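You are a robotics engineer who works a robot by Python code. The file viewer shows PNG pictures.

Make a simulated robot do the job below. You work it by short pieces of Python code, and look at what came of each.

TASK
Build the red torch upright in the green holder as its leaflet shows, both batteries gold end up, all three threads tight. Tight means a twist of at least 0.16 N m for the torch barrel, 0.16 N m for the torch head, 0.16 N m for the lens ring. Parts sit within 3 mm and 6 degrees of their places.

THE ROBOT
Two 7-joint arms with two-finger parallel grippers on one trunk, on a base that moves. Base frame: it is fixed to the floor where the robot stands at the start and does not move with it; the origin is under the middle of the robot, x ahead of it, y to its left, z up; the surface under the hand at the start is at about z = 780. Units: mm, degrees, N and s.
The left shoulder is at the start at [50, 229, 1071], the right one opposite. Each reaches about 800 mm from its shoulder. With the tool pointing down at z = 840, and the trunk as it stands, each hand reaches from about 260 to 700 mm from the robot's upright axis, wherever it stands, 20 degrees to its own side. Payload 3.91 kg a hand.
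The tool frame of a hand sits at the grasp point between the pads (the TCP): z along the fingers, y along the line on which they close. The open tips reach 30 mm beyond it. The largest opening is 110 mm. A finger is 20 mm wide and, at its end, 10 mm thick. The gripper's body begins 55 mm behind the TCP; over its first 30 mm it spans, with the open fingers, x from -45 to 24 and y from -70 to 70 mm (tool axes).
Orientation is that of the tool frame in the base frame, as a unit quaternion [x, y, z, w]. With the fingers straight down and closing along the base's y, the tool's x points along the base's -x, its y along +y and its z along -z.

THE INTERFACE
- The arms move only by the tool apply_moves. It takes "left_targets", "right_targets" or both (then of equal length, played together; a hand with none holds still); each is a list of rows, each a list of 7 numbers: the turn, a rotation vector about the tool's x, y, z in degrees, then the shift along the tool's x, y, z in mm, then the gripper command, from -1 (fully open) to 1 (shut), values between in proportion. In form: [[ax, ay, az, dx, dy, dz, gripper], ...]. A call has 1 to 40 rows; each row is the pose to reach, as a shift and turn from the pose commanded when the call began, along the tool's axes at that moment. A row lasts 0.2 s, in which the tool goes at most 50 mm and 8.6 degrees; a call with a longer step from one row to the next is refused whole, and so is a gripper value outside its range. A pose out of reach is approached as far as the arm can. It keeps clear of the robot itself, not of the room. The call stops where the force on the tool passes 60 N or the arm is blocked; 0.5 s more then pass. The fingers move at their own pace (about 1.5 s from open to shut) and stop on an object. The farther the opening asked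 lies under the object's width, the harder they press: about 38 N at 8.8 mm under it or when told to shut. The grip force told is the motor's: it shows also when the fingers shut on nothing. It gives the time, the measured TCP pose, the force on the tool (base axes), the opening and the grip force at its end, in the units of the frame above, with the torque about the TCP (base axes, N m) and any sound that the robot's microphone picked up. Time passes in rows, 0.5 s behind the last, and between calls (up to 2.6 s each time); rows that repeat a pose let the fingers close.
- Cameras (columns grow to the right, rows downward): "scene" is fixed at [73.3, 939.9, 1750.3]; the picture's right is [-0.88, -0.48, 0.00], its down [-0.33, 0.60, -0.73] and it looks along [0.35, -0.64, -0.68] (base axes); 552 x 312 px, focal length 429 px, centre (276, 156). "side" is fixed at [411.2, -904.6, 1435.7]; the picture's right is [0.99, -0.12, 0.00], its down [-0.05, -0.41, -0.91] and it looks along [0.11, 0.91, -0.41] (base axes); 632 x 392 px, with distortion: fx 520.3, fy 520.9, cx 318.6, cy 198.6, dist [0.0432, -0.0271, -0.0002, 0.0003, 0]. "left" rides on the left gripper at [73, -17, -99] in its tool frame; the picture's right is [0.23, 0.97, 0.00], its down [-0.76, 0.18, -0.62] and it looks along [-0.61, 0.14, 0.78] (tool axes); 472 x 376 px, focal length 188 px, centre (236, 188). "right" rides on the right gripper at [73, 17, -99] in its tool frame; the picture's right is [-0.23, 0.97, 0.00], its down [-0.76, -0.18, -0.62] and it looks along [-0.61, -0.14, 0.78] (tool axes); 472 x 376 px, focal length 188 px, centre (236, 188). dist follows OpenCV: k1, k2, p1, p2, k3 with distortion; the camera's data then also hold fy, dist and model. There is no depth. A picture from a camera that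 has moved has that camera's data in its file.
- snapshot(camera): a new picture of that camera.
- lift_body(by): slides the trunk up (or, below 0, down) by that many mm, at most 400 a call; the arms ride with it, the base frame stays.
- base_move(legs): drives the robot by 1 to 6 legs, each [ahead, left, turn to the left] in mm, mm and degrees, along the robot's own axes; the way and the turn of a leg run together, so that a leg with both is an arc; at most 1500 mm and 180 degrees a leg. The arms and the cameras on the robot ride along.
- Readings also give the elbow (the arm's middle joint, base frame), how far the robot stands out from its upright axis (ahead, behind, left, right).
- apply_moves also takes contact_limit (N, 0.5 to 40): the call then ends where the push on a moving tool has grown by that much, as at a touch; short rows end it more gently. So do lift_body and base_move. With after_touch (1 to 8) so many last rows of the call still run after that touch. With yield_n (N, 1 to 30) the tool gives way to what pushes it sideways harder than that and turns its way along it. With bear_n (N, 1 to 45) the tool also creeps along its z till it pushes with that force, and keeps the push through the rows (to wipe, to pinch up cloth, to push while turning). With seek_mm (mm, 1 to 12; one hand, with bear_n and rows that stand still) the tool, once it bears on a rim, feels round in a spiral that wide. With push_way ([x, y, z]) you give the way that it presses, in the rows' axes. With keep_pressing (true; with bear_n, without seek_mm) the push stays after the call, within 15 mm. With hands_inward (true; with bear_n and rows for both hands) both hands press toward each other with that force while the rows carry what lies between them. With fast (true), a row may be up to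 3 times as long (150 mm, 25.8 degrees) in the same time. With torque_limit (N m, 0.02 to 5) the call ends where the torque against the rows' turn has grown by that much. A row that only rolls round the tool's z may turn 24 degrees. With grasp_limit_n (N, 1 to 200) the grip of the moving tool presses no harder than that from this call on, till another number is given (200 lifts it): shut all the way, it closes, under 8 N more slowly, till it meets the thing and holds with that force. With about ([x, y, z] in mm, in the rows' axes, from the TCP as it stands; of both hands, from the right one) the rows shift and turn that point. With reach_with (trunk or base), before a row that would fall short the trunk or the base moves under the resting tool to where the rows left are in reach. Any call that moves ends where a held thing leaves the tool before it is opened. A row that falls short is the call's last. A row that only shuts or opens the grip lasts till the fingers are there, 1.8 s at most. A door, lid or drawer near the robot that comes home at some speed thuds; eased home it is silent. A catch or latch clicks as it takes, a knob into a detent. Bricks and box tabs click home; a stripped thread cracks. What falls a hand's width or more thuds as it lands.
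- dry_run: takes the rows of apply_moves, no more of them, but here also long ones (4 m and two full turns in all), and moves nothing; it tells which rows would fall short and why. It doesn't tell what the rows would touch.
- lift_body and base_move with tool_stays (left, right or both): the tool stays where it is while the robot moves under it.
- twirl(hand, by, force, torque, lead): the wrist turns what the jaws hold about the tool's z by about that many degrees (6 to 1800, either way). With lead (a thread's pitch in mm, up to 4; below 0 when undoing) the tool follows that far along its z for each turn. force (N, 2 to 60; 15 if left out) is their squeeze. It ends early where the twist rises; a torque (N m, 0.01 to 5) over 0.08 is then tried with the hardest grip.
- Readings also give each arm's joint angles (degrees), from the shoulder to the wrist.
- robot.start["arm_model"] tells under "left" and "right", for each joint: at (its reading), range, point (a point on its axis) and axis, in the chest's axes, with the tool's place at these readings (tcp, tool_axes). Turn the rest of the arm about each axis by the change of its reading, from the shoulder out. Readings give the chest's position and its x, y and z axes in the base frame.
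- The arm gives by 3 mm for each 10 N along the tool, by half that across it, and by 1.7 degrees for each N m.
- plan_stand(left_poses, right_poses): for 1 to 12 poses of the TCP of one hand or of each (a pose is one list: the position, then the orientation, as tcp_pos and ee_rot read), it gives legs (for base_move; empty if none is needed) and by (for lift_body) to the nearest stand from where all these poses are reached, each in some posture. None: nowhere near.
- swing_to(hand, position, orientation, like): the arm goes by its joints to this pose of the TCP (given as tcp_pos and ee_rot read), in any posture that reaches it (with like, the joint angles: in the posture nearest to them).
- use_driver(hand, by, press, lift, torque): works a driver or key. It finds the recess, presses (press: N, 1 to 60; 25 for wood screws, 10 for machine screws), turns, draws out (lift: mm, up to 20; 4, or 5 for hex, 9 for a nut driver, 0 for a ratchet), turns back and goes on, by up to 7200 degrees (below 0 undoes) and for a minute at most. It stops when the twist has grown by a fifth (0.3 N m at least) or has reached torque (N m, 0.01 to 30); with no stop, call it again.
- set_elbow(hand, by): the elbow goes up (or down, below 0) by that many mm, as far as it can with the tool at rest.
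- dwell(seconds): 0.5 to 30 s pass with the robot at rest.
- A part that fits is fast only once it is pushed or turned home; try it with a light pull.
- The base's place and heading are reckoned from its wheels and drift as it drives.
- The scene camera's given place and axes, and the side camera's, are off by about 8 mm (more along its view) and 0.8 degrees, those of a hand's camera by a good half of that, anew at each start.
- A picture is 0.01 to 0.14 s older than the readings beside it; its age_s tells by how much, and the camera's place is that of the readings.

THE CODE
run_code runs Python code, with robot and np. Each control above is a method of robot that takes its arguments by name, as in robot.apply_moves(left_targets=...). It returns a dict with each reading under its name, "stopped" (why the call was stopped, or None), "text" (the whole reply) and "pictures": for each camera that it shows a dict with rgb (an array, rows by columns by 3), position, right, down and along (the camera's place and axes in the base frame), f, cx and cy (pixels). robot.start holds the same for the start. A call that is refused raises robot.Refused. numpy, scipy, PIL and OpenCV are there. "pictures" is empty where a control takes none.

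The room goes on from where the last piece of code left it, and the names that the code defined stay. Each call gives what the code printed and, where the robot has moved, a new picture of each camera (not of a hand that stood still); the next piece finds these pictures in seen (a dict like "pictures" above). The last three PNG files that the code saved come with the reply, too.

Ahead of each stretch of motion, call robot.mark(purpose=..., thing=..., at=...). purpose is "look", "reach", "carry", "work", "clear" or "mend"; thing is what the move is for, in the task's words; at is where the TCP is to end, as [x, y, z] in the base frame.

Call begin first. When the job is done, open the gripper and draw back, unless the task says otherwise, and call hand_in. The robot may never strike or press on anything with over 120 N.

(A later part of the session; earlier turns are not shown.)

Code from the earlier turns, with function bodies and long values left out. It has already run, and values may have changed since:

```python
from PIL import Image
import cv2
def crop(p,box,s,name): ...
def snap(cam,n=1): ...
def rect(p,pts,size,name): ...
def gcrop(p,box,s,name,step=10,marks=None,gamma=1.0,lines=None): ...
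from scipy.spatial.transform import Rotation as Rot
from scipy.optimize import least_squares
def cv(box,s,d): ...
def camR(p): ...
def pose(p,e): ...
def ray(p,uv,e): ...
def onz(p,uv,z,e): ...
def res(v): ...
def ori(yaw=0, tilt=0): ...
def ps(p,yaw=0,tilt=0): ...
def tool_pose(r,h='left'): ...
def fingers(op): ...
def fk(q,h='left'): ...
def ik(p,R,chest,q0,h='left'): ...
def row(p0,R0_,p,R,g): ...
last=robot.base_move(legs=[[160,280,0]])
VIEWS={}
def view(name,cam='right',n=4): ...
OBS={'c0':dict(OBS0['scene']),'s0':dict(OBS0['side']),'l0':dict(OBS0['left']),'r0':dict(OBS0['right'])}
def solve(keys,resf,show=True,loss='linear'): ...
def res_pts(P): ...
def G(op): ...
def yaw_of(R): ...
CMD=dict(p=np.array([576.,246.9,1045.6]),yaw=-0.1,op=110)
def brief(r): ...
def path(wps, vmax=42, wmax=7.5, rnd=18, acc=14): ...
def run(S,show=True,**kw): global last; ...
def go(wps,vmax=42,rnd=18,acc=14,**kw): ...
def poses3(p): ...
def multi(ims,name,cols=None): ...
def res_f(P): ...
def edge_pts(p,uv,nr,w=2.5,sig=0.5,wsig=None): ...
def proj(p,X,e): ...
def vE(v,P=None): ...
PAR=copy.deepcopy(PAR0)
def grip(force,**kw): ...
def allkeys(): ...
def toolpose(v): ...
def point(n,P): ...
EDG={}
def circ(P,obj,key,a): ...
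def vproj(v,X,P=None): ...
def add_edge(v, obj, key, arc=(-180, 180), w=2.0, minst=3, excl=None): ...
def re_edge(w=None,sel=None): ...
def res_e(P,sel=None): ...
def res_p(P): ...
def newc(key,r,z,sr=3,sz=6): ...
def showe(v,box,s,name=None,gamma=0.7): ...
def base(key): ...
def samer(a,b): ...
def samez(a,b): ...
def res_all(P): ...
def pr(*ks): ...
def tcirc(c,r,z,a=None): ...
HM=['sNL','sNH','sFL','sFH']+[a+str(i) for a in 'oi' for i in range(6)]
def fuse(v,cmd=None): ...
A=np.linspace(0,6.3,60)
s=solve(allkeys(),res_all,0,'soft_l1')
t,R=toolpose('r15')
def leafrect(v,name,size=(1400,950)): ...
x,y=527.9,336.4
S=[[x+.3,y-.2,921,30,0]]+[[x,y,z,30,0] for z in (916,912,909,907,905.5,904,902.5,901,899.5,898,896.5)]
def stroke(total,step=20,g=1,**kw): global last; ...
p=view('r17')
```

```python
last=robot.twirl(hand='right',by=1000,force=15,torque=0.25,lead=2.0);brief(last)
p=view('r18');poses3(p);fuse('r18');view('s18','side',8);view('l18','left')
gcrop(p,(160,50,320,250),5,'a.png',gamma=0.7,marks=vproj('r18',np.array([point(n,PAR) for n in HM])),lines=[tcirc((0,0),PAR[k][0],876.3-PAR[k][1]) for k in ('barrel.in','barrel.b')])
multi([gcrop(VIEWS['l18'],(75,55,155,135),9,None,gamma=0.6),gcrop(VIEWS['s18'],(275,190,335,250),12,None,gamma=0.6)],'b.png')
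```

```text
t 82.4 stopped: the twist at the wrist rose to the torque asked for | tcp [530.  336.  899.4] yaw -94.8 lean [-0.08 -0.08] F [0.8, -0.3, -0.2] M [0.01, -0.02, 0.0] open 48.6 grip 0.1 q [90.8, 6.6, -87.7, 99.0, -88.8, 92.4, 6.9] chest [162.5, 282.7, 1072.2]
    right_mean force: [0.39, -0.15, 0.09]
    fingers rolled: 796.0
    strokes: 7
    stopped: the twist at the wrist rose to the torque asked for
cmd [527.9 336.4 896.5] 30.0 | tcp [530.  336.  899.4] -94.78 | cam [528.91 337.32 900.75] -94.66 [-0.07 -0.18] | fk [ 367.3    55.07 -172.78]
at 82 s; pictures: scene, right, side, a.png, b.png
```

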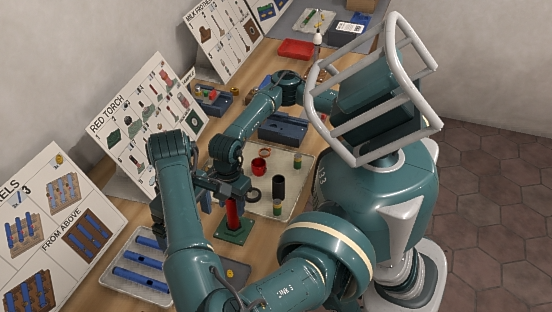

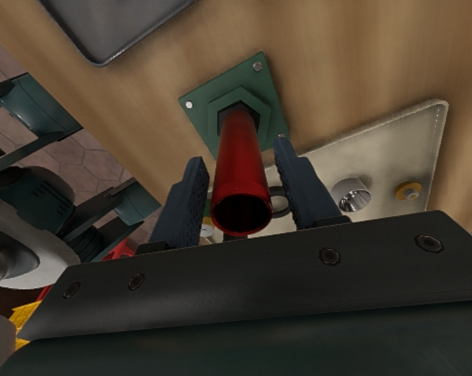

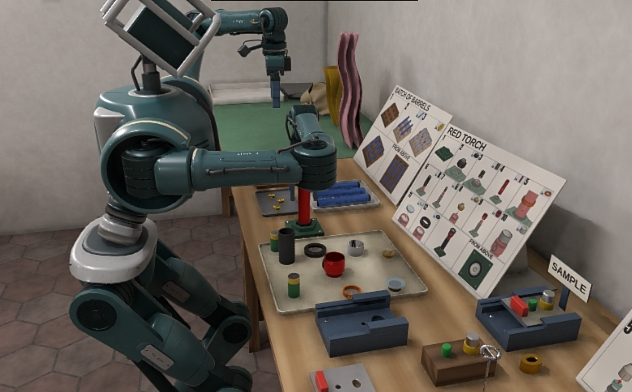

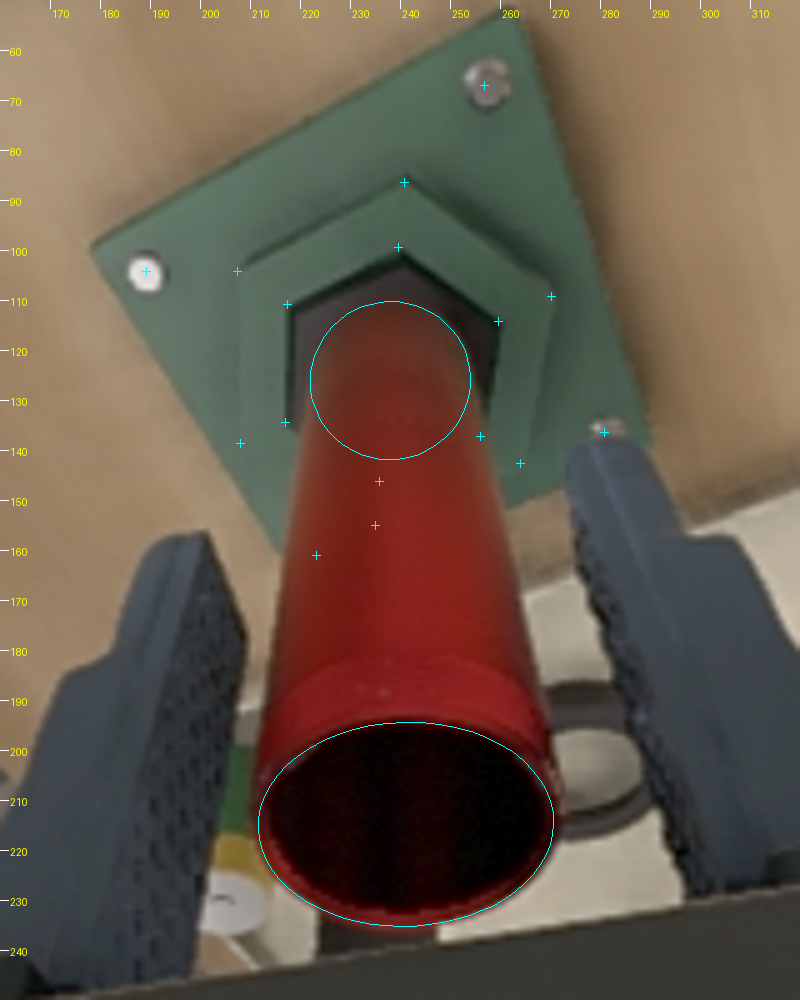

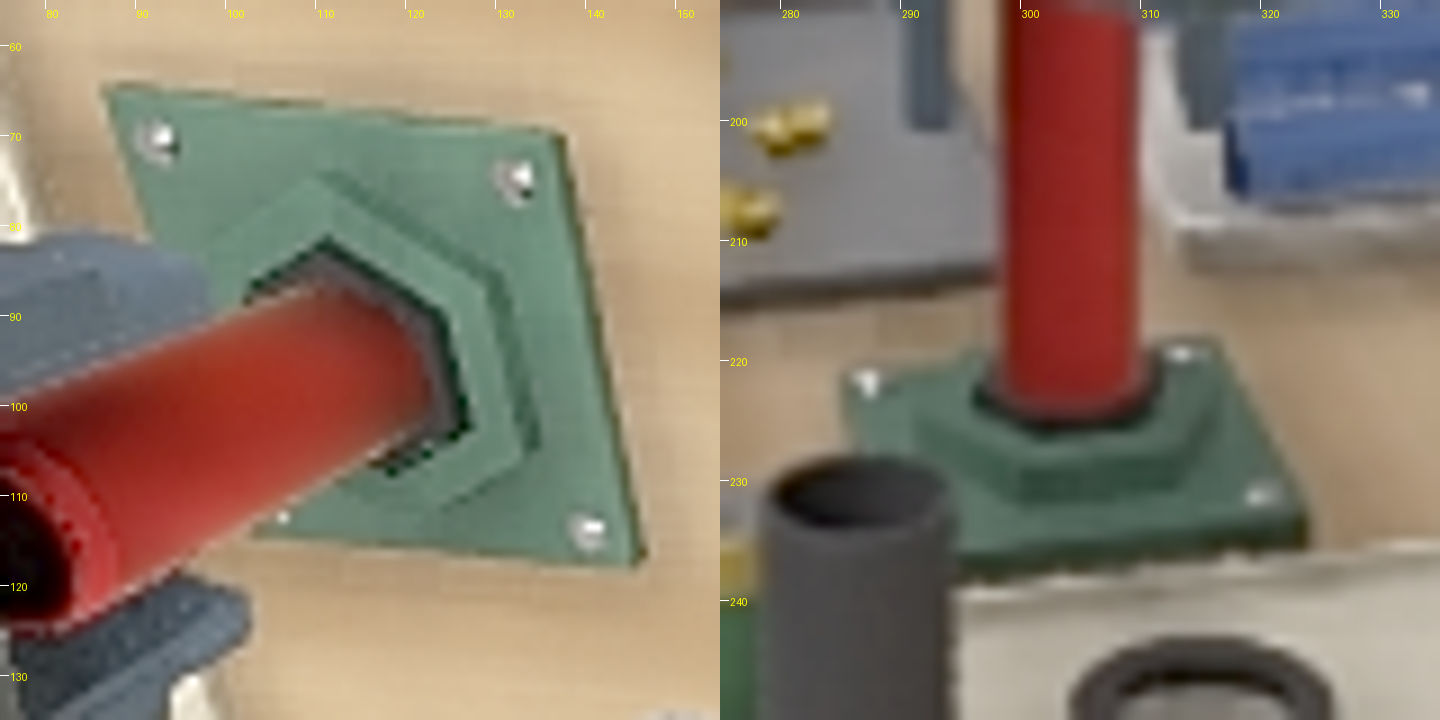

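```python
CMD.update(p=np.array([529.0,336.7,899.9]),yaw=-94.7,op=48.6)
OBS['r16']=cv((160,50),8,dict(sNL=(364,213),sNH=(965,318),sFL=(339,778),o3=(672,294),o4=(399,413),o2=(888,491),i3=(656,399),i4=(472,474),i2=(804,525),i5=(457,664)))
OBS['r17']=cv((160,50),5,dict(sFL=(193,168),sNL=(577,158),o5=(293,212),o4=(482,207),i5=(323,268),i4=(451,264),i0=(273,375),i3=(507,369)))
OBS['r18']=cv((160,50),5,dict(sNH=(146,274),sFH=(487,83),o1=(405,181),o2=(238,271),o0=(554,295),i1=(401,252),i2=(287,309),i0=(501,323)))
for v in('r16','r17','r18'): PAR['V'+v]=np.zeros(6)
lug=onz(VIEWS['r8'],(298.5,166.6),790.5,vE('r8'))-PAR['oring'];la=np.degrees(np.arctan2(lug[1],lug[0]));print(lug,la)
x,y=PAR['oring'][:2]
robot.mark(purpose='clear',thing='torch barrel',at=[529,336.7,975])
S=path([(529,336.7,995,-94.7,52),(565,180,960,la,56),(x,y,900,la,56),(x,y,845,la,56)],rnd=14);print(S)
robot.mark(purpose='reach',thing='orange ring',at=[x,y,815])
run(S)
p=view('r19');poses3(p);fuse('r19');PAR['Vr19']=np.zeros(6);view('s19','side',8);view('l19','left');view('c19','scene',8)
gcrop(p,(160,90,320,220),8,'a.png',gamma=0.8,lines=[vproj('r19',circ(PAR,'oring',k,A)) for k in('oring.t','oring.it')])
gcrop(VIEWS['l19'],(30,55,155,145),9,'b.png',gamma=0.7)
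```

```text
[ -7.49 -21.87   0.75] -108.9077144317885
[[ 529.    336.7   913.46  -94.7    49.08]
 [ 529.    336.7   940.59  -94.7    50.05]
 [ 529.34  335.23  981.18  -94.83   51.55]
 [ 537.31  300.54  986.91  -97.98   52.92]
 [ 546.21  261.79  978.27 -101.49   53.91]
 [ 555.11  223.04  969.61 -105.     54.9 ]
 [ 564.02  184.43  960.44 -108.21   55.8 ]
 [ 572.99  147.04  947.19 -108.91   56.  ]
 [ 581.95  110.04  932.81 -108.91   56.  ]
 [ 590.91   73.05  918.44 -108.91   56.  ]
 [ 599.7    36.77  902.46 -108.91   56.  ]
 [ 602.37   25.73  872.12 -108.91   56.  ]
 [ 602.4    25.62  851.78 -108.91   56.  ]
 [ 602.4    25.62  845.   -108.91   56.  ]]
14 rows
t 85.7 stopped: None | tcp [603.   26.2 845.9] yaw -108.5 lean [ 0.23 -0.12] F [0.6, 0.2, 0.0] M [0.0, 0.0, 0.02] open 54.4 grip 0.0 q [81.7, 56.1, -86.4, 107.1, -95.7, 88.2, -20.7] chest [160.8, 282.1, 1072.2]
    right joints allow a turn about the tool's z of: [190.0, -150.0]
cmd [602.4   25.62 845.  ] -108.91 | tcp [603.   26.2 845.9] -108.48 | cam [603.82  26.76 844.81] -108.49 [ 0.28 -0.  ] | fk [ 442.9  -255.52 -227.39]
at 86 s; pictures: scene, right, side, a.png, b.png
```

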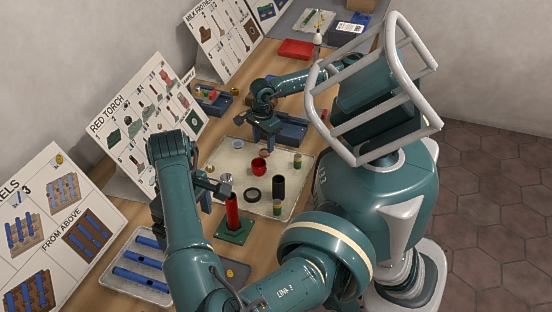

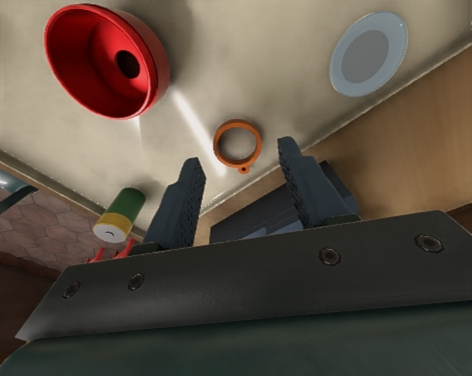

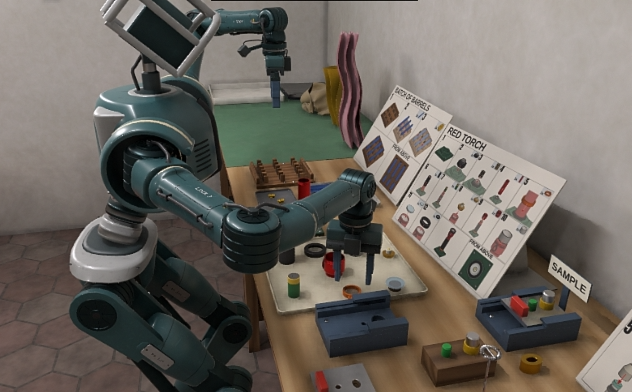

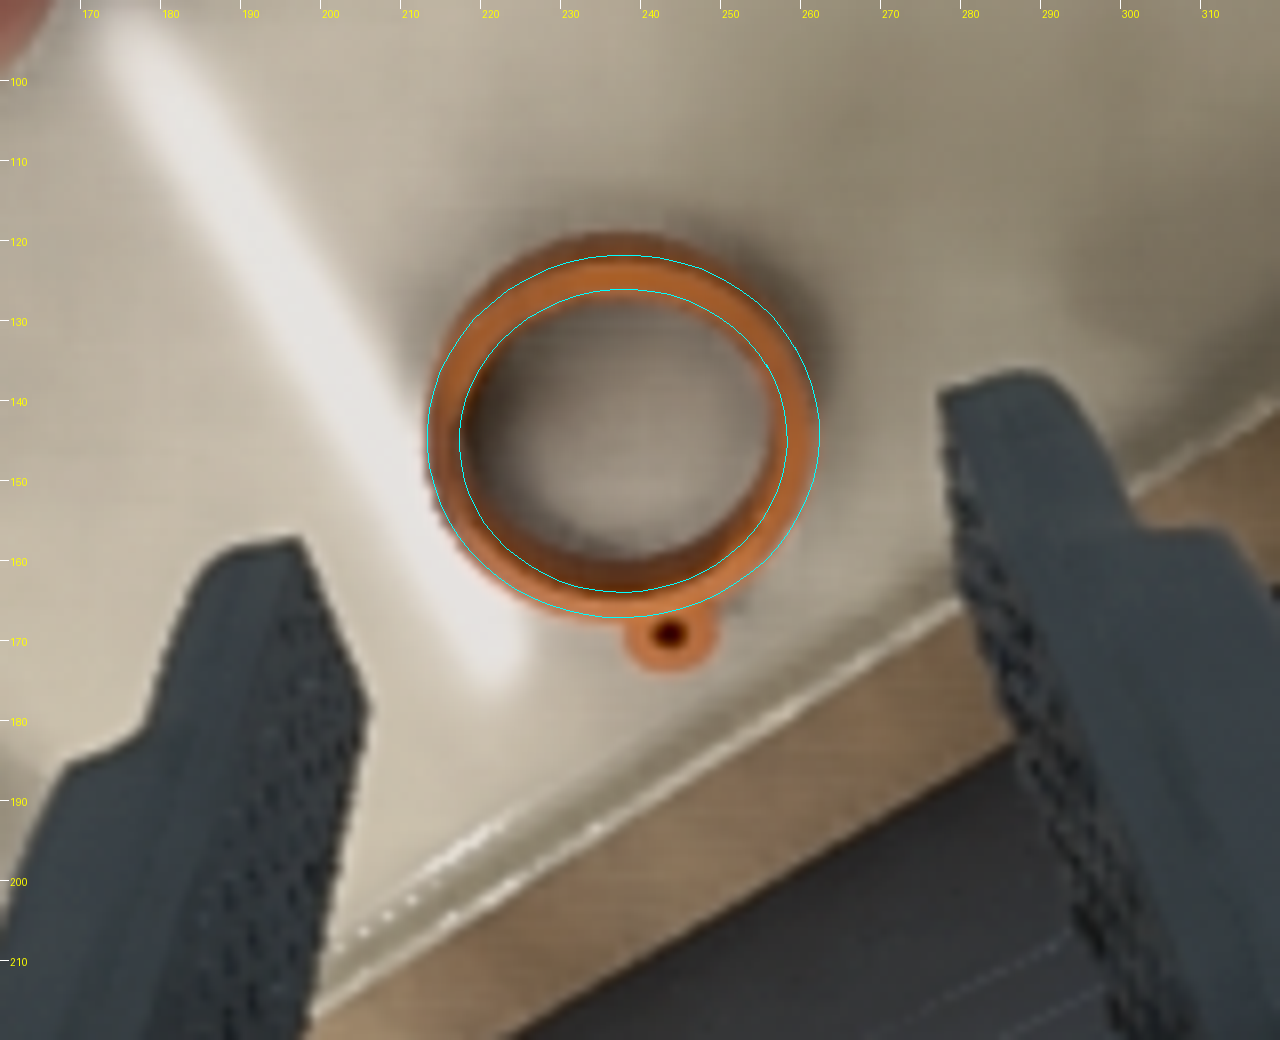

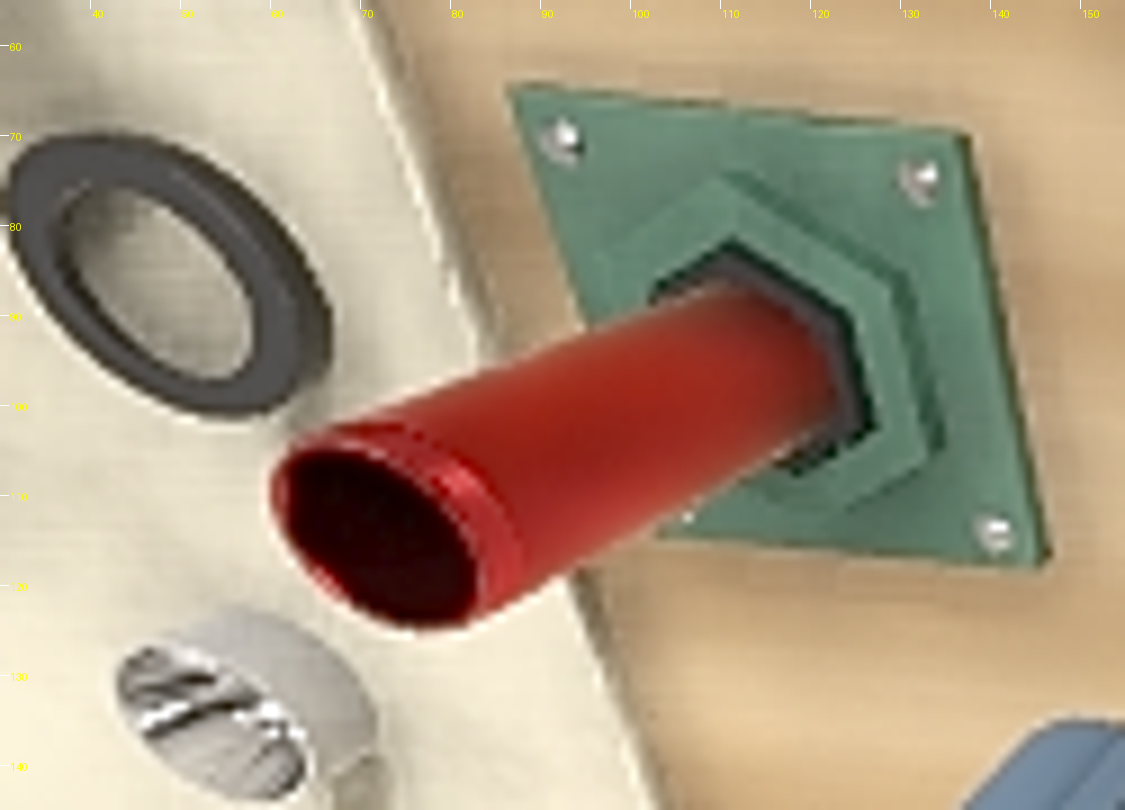

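```python
v='r19'
add_edge(v,'oring','oring.b',(-80,85));add_edge(v,'oring','oring.it',(-80,85));add_edge(v,'oring','oring.ib',(110,255));add_edge(v,'oring','oring.t',(90,160))
add_edge(v,'lens','lens.t',(-180,180),w=3);add_edge(v,'batA','batA.t',(100,260));add_edge(v,'batA','batA.b',(-70,70))
newc('head.t',22.3,825.5)
for vv in ('r19','r2','r3','r1'): add_edge(vv,'head','head.t',(110,250),w=4,minst=12,excl=(lambda u,w:78<u<112) if vv=='r3' else None)
add_edge('r8','head','head.t',(-100,100),w=1,minst=1000)
PAR['T']=np.array([528.8,336.]);newc('T.in',13.6,922.5)
add_edge('r18','T','T.in',(-180,180),w=2.5)
s=solve(allkeys(),res_all,0,'soft_l1');re_edge(1.5,lambda k:k[1] in('head','lens','T'))
s=solve(allkeys(),res_all,0,'soft_l1');print(2*s.cost,len(s.fun))
pr('floor','H','D','T','T.in','oring','oring.t','oring.it','head','head.t','lens','lens.t','Eright','Vr19','Vr16','Vr17','Vr18')
t,R=toolpose('r19');print(t,np.degrees(R.apply([0,0,1])[:2]))
showe('r19',(20,0,430,250),3.5,'a.png');showe('r18',(195,170,290,245),9,'b.png')
```

```text
832.7270408649658 1288
floor [783.41]
H [529.   336.19 799.8    7.37  34.66  23.7   36.03 789.92]
D [528.72 335.83   6.86 804.69]
T [529.35 336.27]
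T.in [ 13.67 922.56]
oring [602.18  25.75 790.  ]
oring.t [ 19.97 791.46]
oring.it [ 16.56 791.4 ]
head [576.68 109.55 824.48]
head.t [ 22.2  826.97]
lens [700.12  35.14 796.33]
lens.t [ 21.69 794.89]
Eright [-2.05 -1.6  13.12  0.1  -0.15  0.5 ]
Vr19 [ 0.41 -1.36  0.41 -0.26 -0.04 -0.17]
Vr16 [-0.05 -0.25  0.13  0.05 -0.02  0.04]
Vr17 [ 0.17 -0.17  0.13  0.02  0.05  0.01]
Vr18 [-0.02 -0.19  0.49  0.06 -0.06  0.02]
[603.91  26.65 844.5 ] [ 0.03 -0.15]
at 86 s; pictures: a.png, b.png
```

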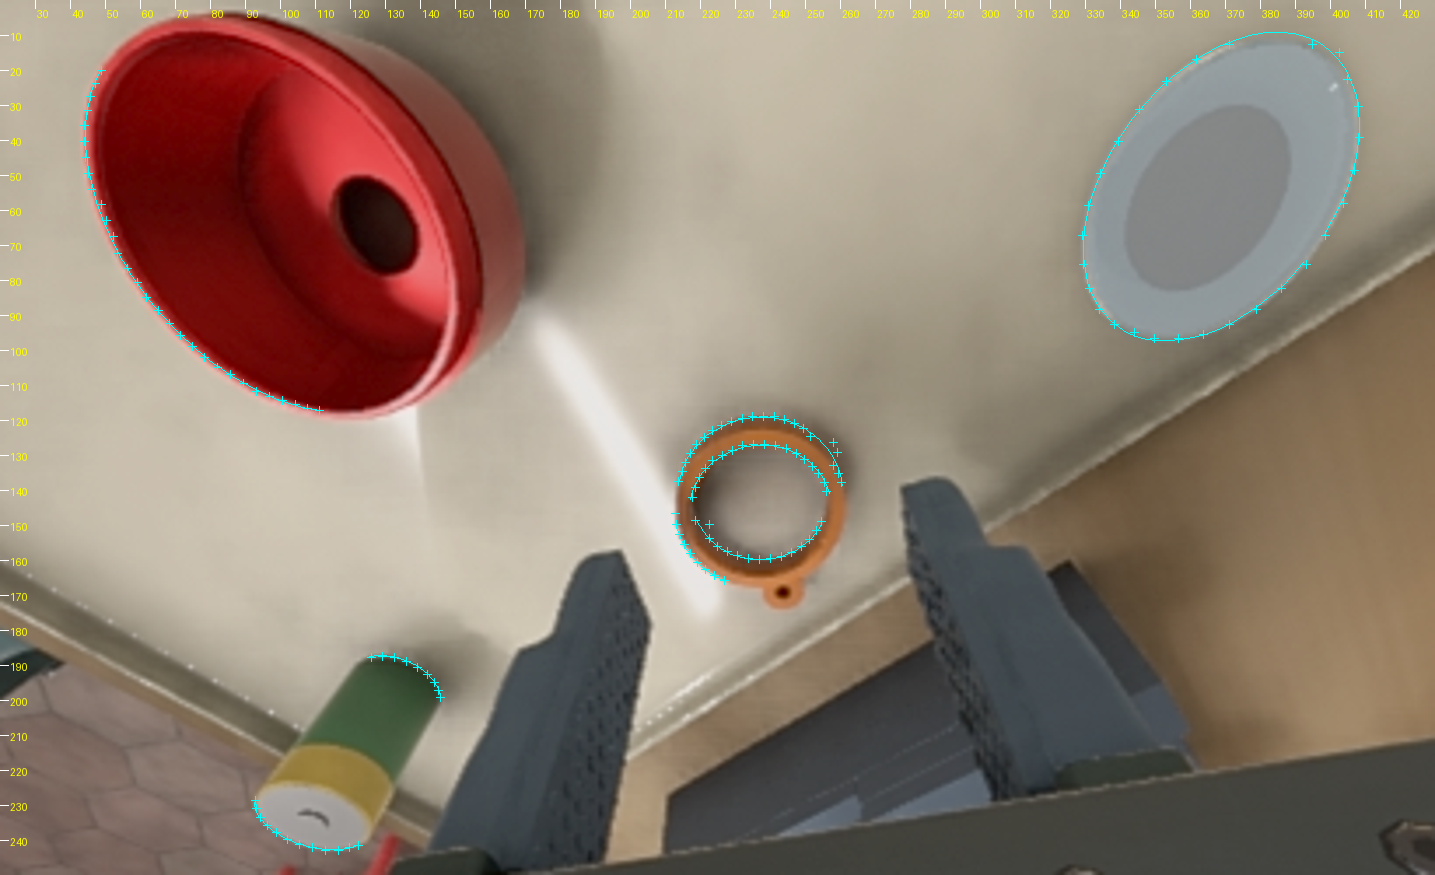

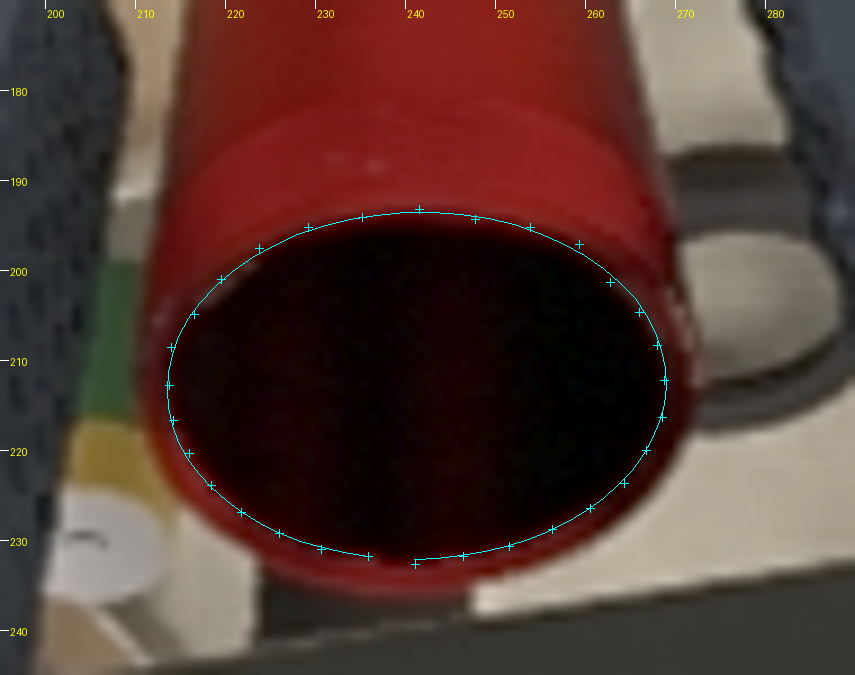

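```python
del EDG[('r19','head','head.t')],EDG[('r19','lens','lens.t')]
s=solve(allkeys(),res_all,0,'soft_l1');print(2*s.cost,len(s.fun))
pr('floor','H','T','T.in','oring','head','head.t','Eright','Vr19')
def corr(v,obj,zt=30):
    t,R=toolpose(v);f=t+R.apply([0,0,zt]);d=PAR[obj][:2]-f[:2]
    print('tool',t,'lean',np.degrees(R.apply([0,0,1])[:2]),'corr',d);return d
d=corr('r19','oring')
# keep the commanded-pose book in line with the readings
CMD['p']=CMD['p']+[0.8,0.5,0];CMD['yaw']+=0.25
x,y=CMD['p'][:2]+d*0.9;yw=CMD['yaw']
go([(x,y,815.3,yw,54)],vmax=14,acc=7)
if abs(last['right_force'][2])<2.5:
    grip(12)
p=view('r20');poses3(p);fuse('r20',CMD['p'])
gcrop(p,(180,110,300,210),10,'a.png',gamma=0.8,lines=[tcirc((0,0),PAR[k][0],815.5-PAR[k][1]) for k in ('oring.t','oring.it','oring.b')])
```

```text
712.0695042649916 1230
floor [783.14]
H [528.96 336.18 799.78   7.37  34.66  23.7   36.03 789.84]
T [529.25 336.14]
T.in [ 13.66 922.55]
oring [602.26  25.54 789.7 ]
head [576.76 109.45 824.35]
head.t [ 22.25 826.66]
Eright [-2.1  -1.38 13.2   0.18 -0.13  0.5 ]
Vr19 [ 0.32 -0.15 -0.26  0.06  0.04  0.04]
tool [603.95  26.58 845.4 ] lean [0.36 0.02] corr [-1.88 -1.06]
4 rows
t 87.0 stopped: None | tcp [602.8  24.7 816.3] yaw -108.6 lean [ 0.13 -0.19] F [0.0, -0.5, 0.6] M [0.02, 0.01, -0.02] open 54.4 grip 0.0 q [78.4, 56.1, -87.8, 106.6, -98.5, 84.8, -20.7] chest [160.8, 282.1, 1072.2]
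    right joints allow a turn about the tool's z of: [190.0, -150.0]
1 rows
t 88.3 stopped: None | tcp [602.8  24.6 816.1] yaw -108.6 lean [ 0.13 -0.19] F [0.6, -0.3, 0.9] M [-0.02, 0.03, -0.02] open 39.1 grip 10.1 q [78.4, 56.1, -87.8, 106.6, -98.6, 84.8, -20.8] chest [160.8, 282.1, 1072.2]
    right_mean force: [0.11, 0.2, -0.03]
    right joints allow a turn about the tool's z of: [190.0, -150.0]
cmd [601.5   25.16 815.3 ] -108.66 | tcp [602.8  24.6 816.1] -108.55 | cam [601.41  25.92 815.32] -108.60 [ 0.24 -0.07] | fk [ 440.48 -257.18 -257.8 ]
at 88 s; pictures: scene, right, side, a.png
```

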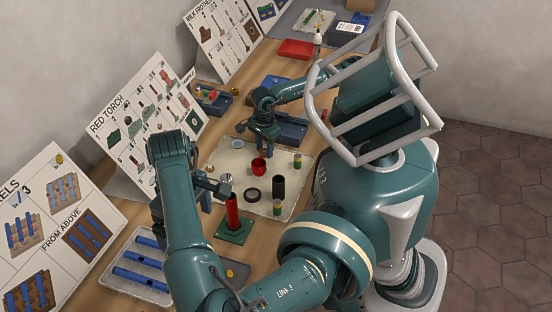

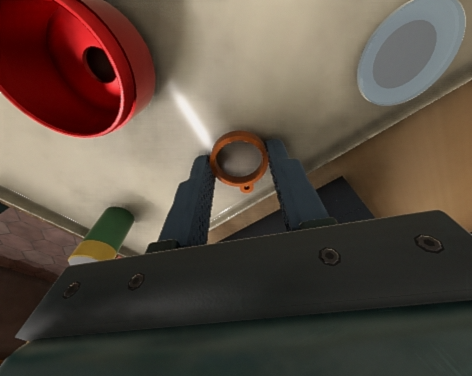

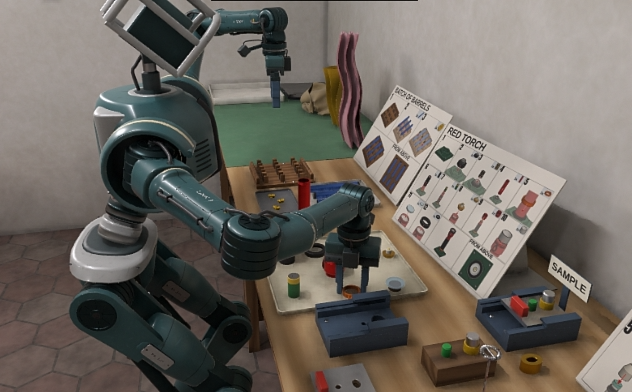

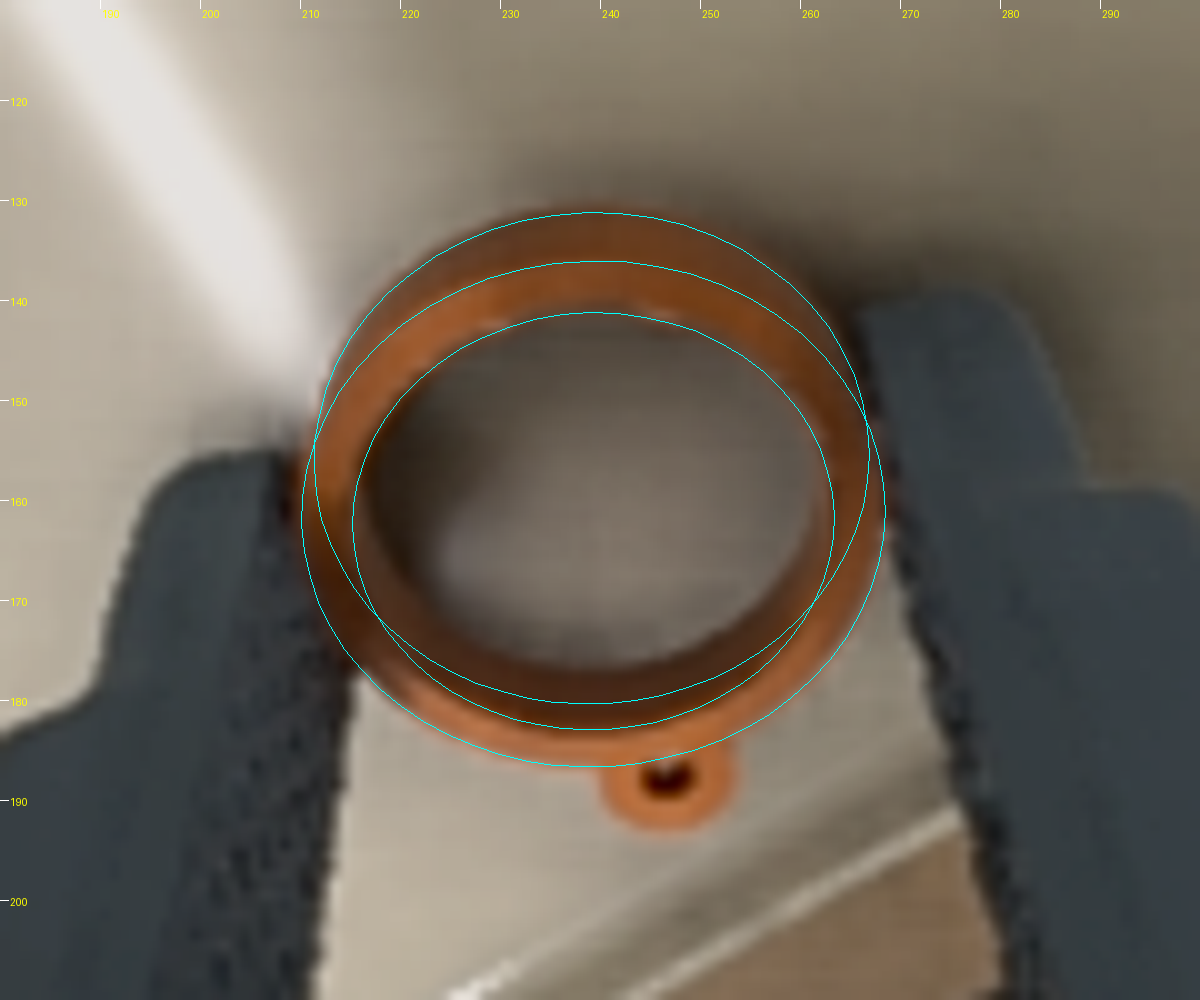

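```python
robot.mark(purpose='carry',thing='orange ring',at=[529.1,336.1,875])
go([(x,y,880,yw,0),(565,190,985,-50,0),(529.1,336.1,990,7.4,0),(529.1,336.1,964,7.4,0)],rnd=14)
p=view('r21');poses3(p);fuse('r21',CMD['p']);PAR['Vr21']=np.zeros(6)
gcrop(p,(170,45,310,200),8,'a.png',gamma=0.7,marks=vproj('r21',np.array([point(n,PAR) for n in HM])),lines=[vproj('r21',circ(PAR,'T','T.in',A))])
```

```text
20 rows
t 92.6 stopped: None | tcp [529.4 335.1 961.9] yaw 7.1 lean [ 0.03 -0.46] F [-0.1, -0.3, 0.9] M [0.01, 0.01, 0.02] open 39.1 grip 9.9 q [96.4, 6.0, -81.8, 96.9, -82.6, 98.4, -95.4] chest [161.9, 282.5, 1071.0]
    right joints allow a turn about the tool's z of: [310.0, -70.0]
cmd [529.1 336.1 964. ] 7.4 | tcp [529.4 335.1 961.9] 7.11 | cam [529.89 335.63 962.09] 7.27 [ 0.02 -0.49] | fk [ 368.42   54.18 -108.36]
at 93 s; pictures: scene, right, side, a.png
```

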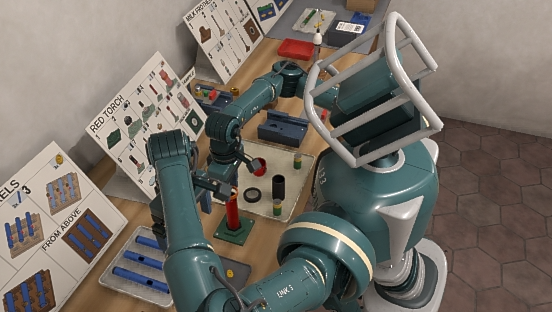

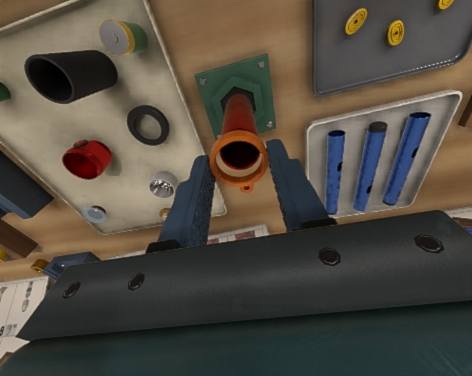

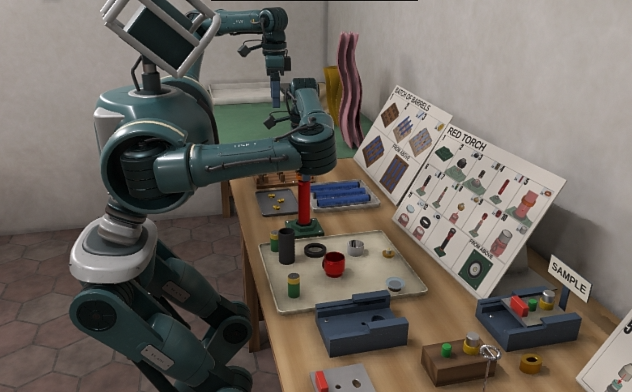

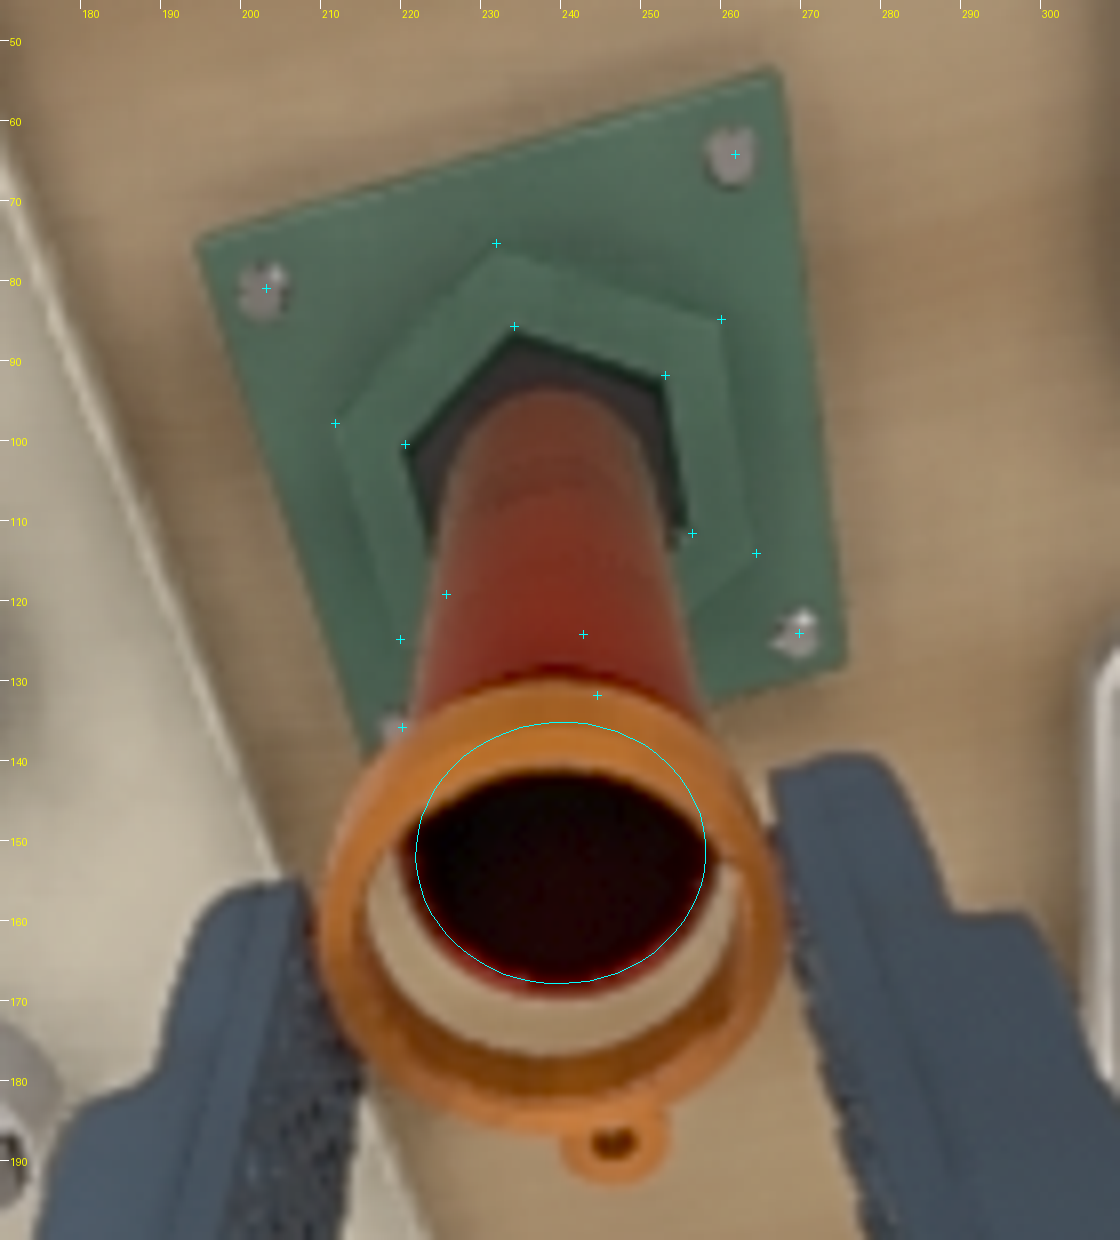

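```python
def Rcmd():
    l=CMD.get('lean',(0,0))
    return Rot.from_rotvec(np.radians([l[1],-l[0],0]))*ori(CMD['yaw'])
def run(S,show=True,**kw):
    global last
    rows=[row(CMD['p'],Rcmd(),w[:3],ori(w[3]),G(w[4])) for w in S]
    last=robot.apply_moves(right_targets=rows,**kw)
    CMD.update(p=np.array(S[-1][:3],float),yaw=float(S[-1][3]),op=float(S[-1][4]),lean=(0,0))
    if show: print(len(rows),'rows');brief(last)
    if last['stopped']: print('!! CMD needs sync')
    return last
def tfit(v,arcs,c0=(0,0),w=2.0,fitz=False,minst=5):
    # arcs: (r,z,a0,a1) in the tool frame, angles from the direction toward the camera
    p=VIEWS[v];x=np.r_[c0,0.]
    for it in range(3):
        D=[]
        for r,z,a0,a1 in arcs:
            a=np.radians(np.linspace(a0,a1,max(6,int(abs(a1-a0)/6)))+13)
            uv=tcirc(x,r,z+x[2],a);tn=tcirc(x,r,z+x[2],a+1e-3)-uv;tn/=np.linalg.norm(tn,axis=1)[:,None];nr=np.stack([tn[:,1],-tn[:,0]],1)
            e,st=edge_pts(p,uv,nr,w if it==0 else 1.3);ok=st>minst;D.append((r,z,a[ok],e[ok],nr[ok]))
        f=lambda x:np.r_[np.concatenate([((tcirc(x,r,z+x[2],a)-e)*nr).sum(1) for r,z,a,e,nr in D]),x[2]*(0.05 if fitz else 100)]
        s=least_squares(f,x,loss='soft_l1',f_scale=0.3);x=s.x
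    print('tool-frame centre',x,'rms px %.2f'%np.sqrt(np.mean(s.fun[:-1]**2)),'n',len(s.fun)-1)
    return x,[tcirc(x,r,z+x[2],np.linspace(a.min(),a.max(),50)) for r,z,a,e,nr in D if len(a)],np.concatenate([d[3] for d in D])
fuse('r21')
OBS['r21']=cv((170,45),8,dict(sNL=(263,292),sNH=(731,157),sFH=(797,635),i3=(513,329),i2=(663,380),i4=(401,447),i1=(689,538),o3=(495,246),o2=(720,323)))
s=solve(['Vr21'],res_all,2,'soft_l1')
t,R=toolpose('r21');print(t,np.degrees(R.apply([0,0,1])[:2]),yaw_of(R))
c1,L1,M1=tfit('r21',[(15.2,t[2]-922.5,105,255)],minst=10)
c2,L2,M2=tfit('r21',[(20,32.3,-70,70),(16.6,24.3,-60,60),(16.6,32.3,110,250),(20,24.3,185,230)],fitz=True)
print('barrel top',t+R.apply([c1[0],c1[1],t[2]-922.5]),'ring',t+R.apply([c2[0],c2[1],32.3+c2[2]]))
gcrop(p,(195,120,285,200),12,'a.png',gamma=0.7,lines=L1+L2)
```

```text
chi2 716.0 n 1254
Vr21 [ 0.28 -0.17 -0.17  0.06  0.07  0.04] +- [0.39 0.4  0.45 0.08 0.09 0.11]
[529.37 335.82 961.96] [-0.03 -0.4 ] 7.285642316160957
tool-frame centre [0.32 0.86 0.  ] rms px 0.14 n 25
tool-frame centre [ 0.87 -0.03 -1.09] rms px 0.30 n 72
barrel top [528.92 336.36 922.5 ] ring [528.49 335.47 930.76]
at 93 s; pictures: a.png
```

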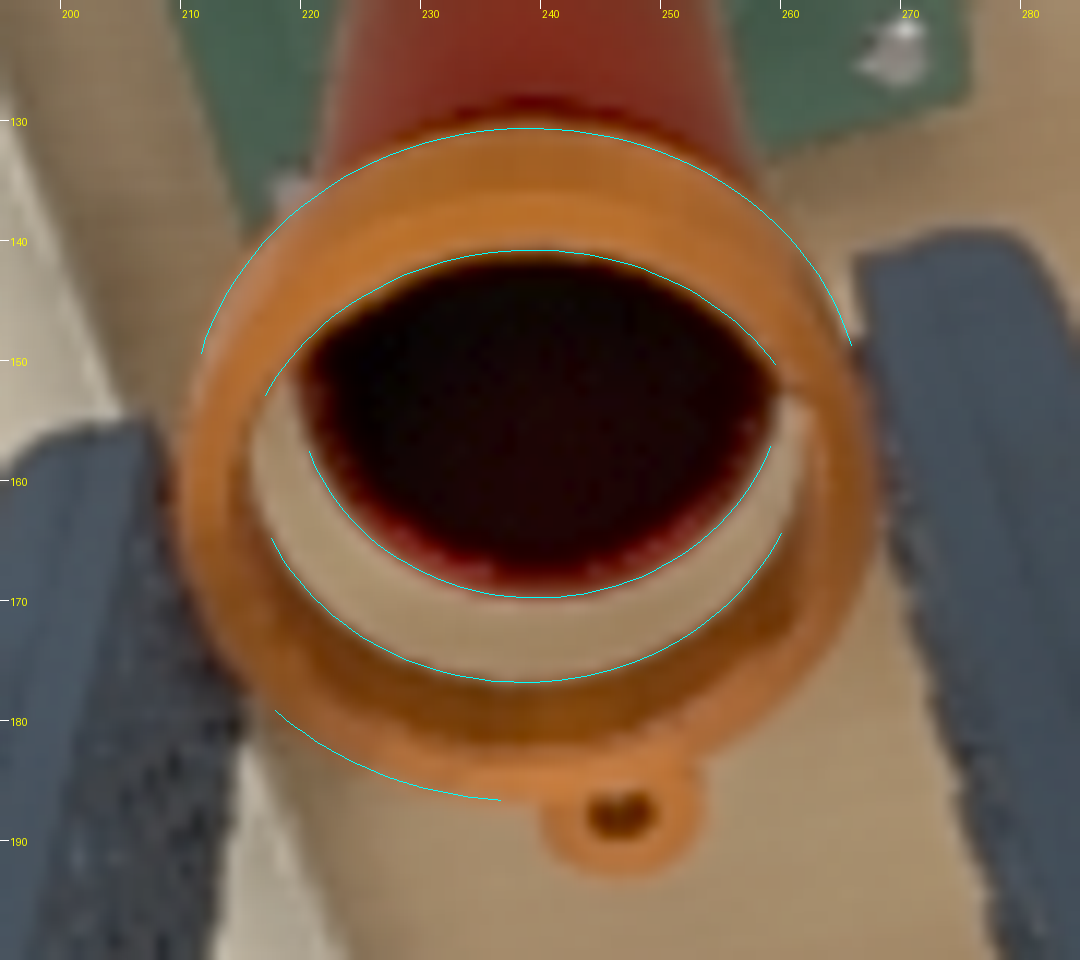

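```python
CMD.update(p=np.array([529.37,335.82,962]),yaw=7.3,lean=(0,-0.35))
S=[[529.35,336.3,z,7.4,0] for z in (959,956.5,954,951.5,949,946,943,939)]
S+=[[529.35-0.15*k/13,336.3-0.25*k/13,939-63*k/13,7.4,0] for k in range(1,14)]
run(S,contact_limit=4)
p=view('r22');poses3(p);fuse('r22');view('s22','side',8);view('l22','left')
gcrop(p,(160,60,320,260),5,'a.png',gamma=0.7)
multi([gcrop(VIEWS['l22'],(75,55,155,135),9,None,gamma=0.6),gcrop(VIEWS['s22'],(275,180,335,240),12,None,gamma=0.6)],'b.png')
```

```text
21 rows
t 97.2 stopped: None | tcp [530.4 335.2 877.6] yaw 7.6 lean [-0.23 -0.02] F [-0.8, 0.8, 0.6] M [0.06, 0.0, -0.01] open 39.1 grip 10.1 q [88.4, 6.8, -89.2, 99.0, -91.3, 90.9, -95.7] chest [161.9, 282.5, 1071.0]
    right joints allow a turn about the tool's z of: [270.0, -70.0]
cmd [529.2  336.05 876.  ] 7.4 | tcp [530.4 335.2 877.6] 7.57 | cam [529.38 335.78 877.32] 7.66 [-0.37  0.06] | fk [ 368.07   54.54 -194.47]
at 97 s; pictures: scene, right, side, a.png, b.png
```

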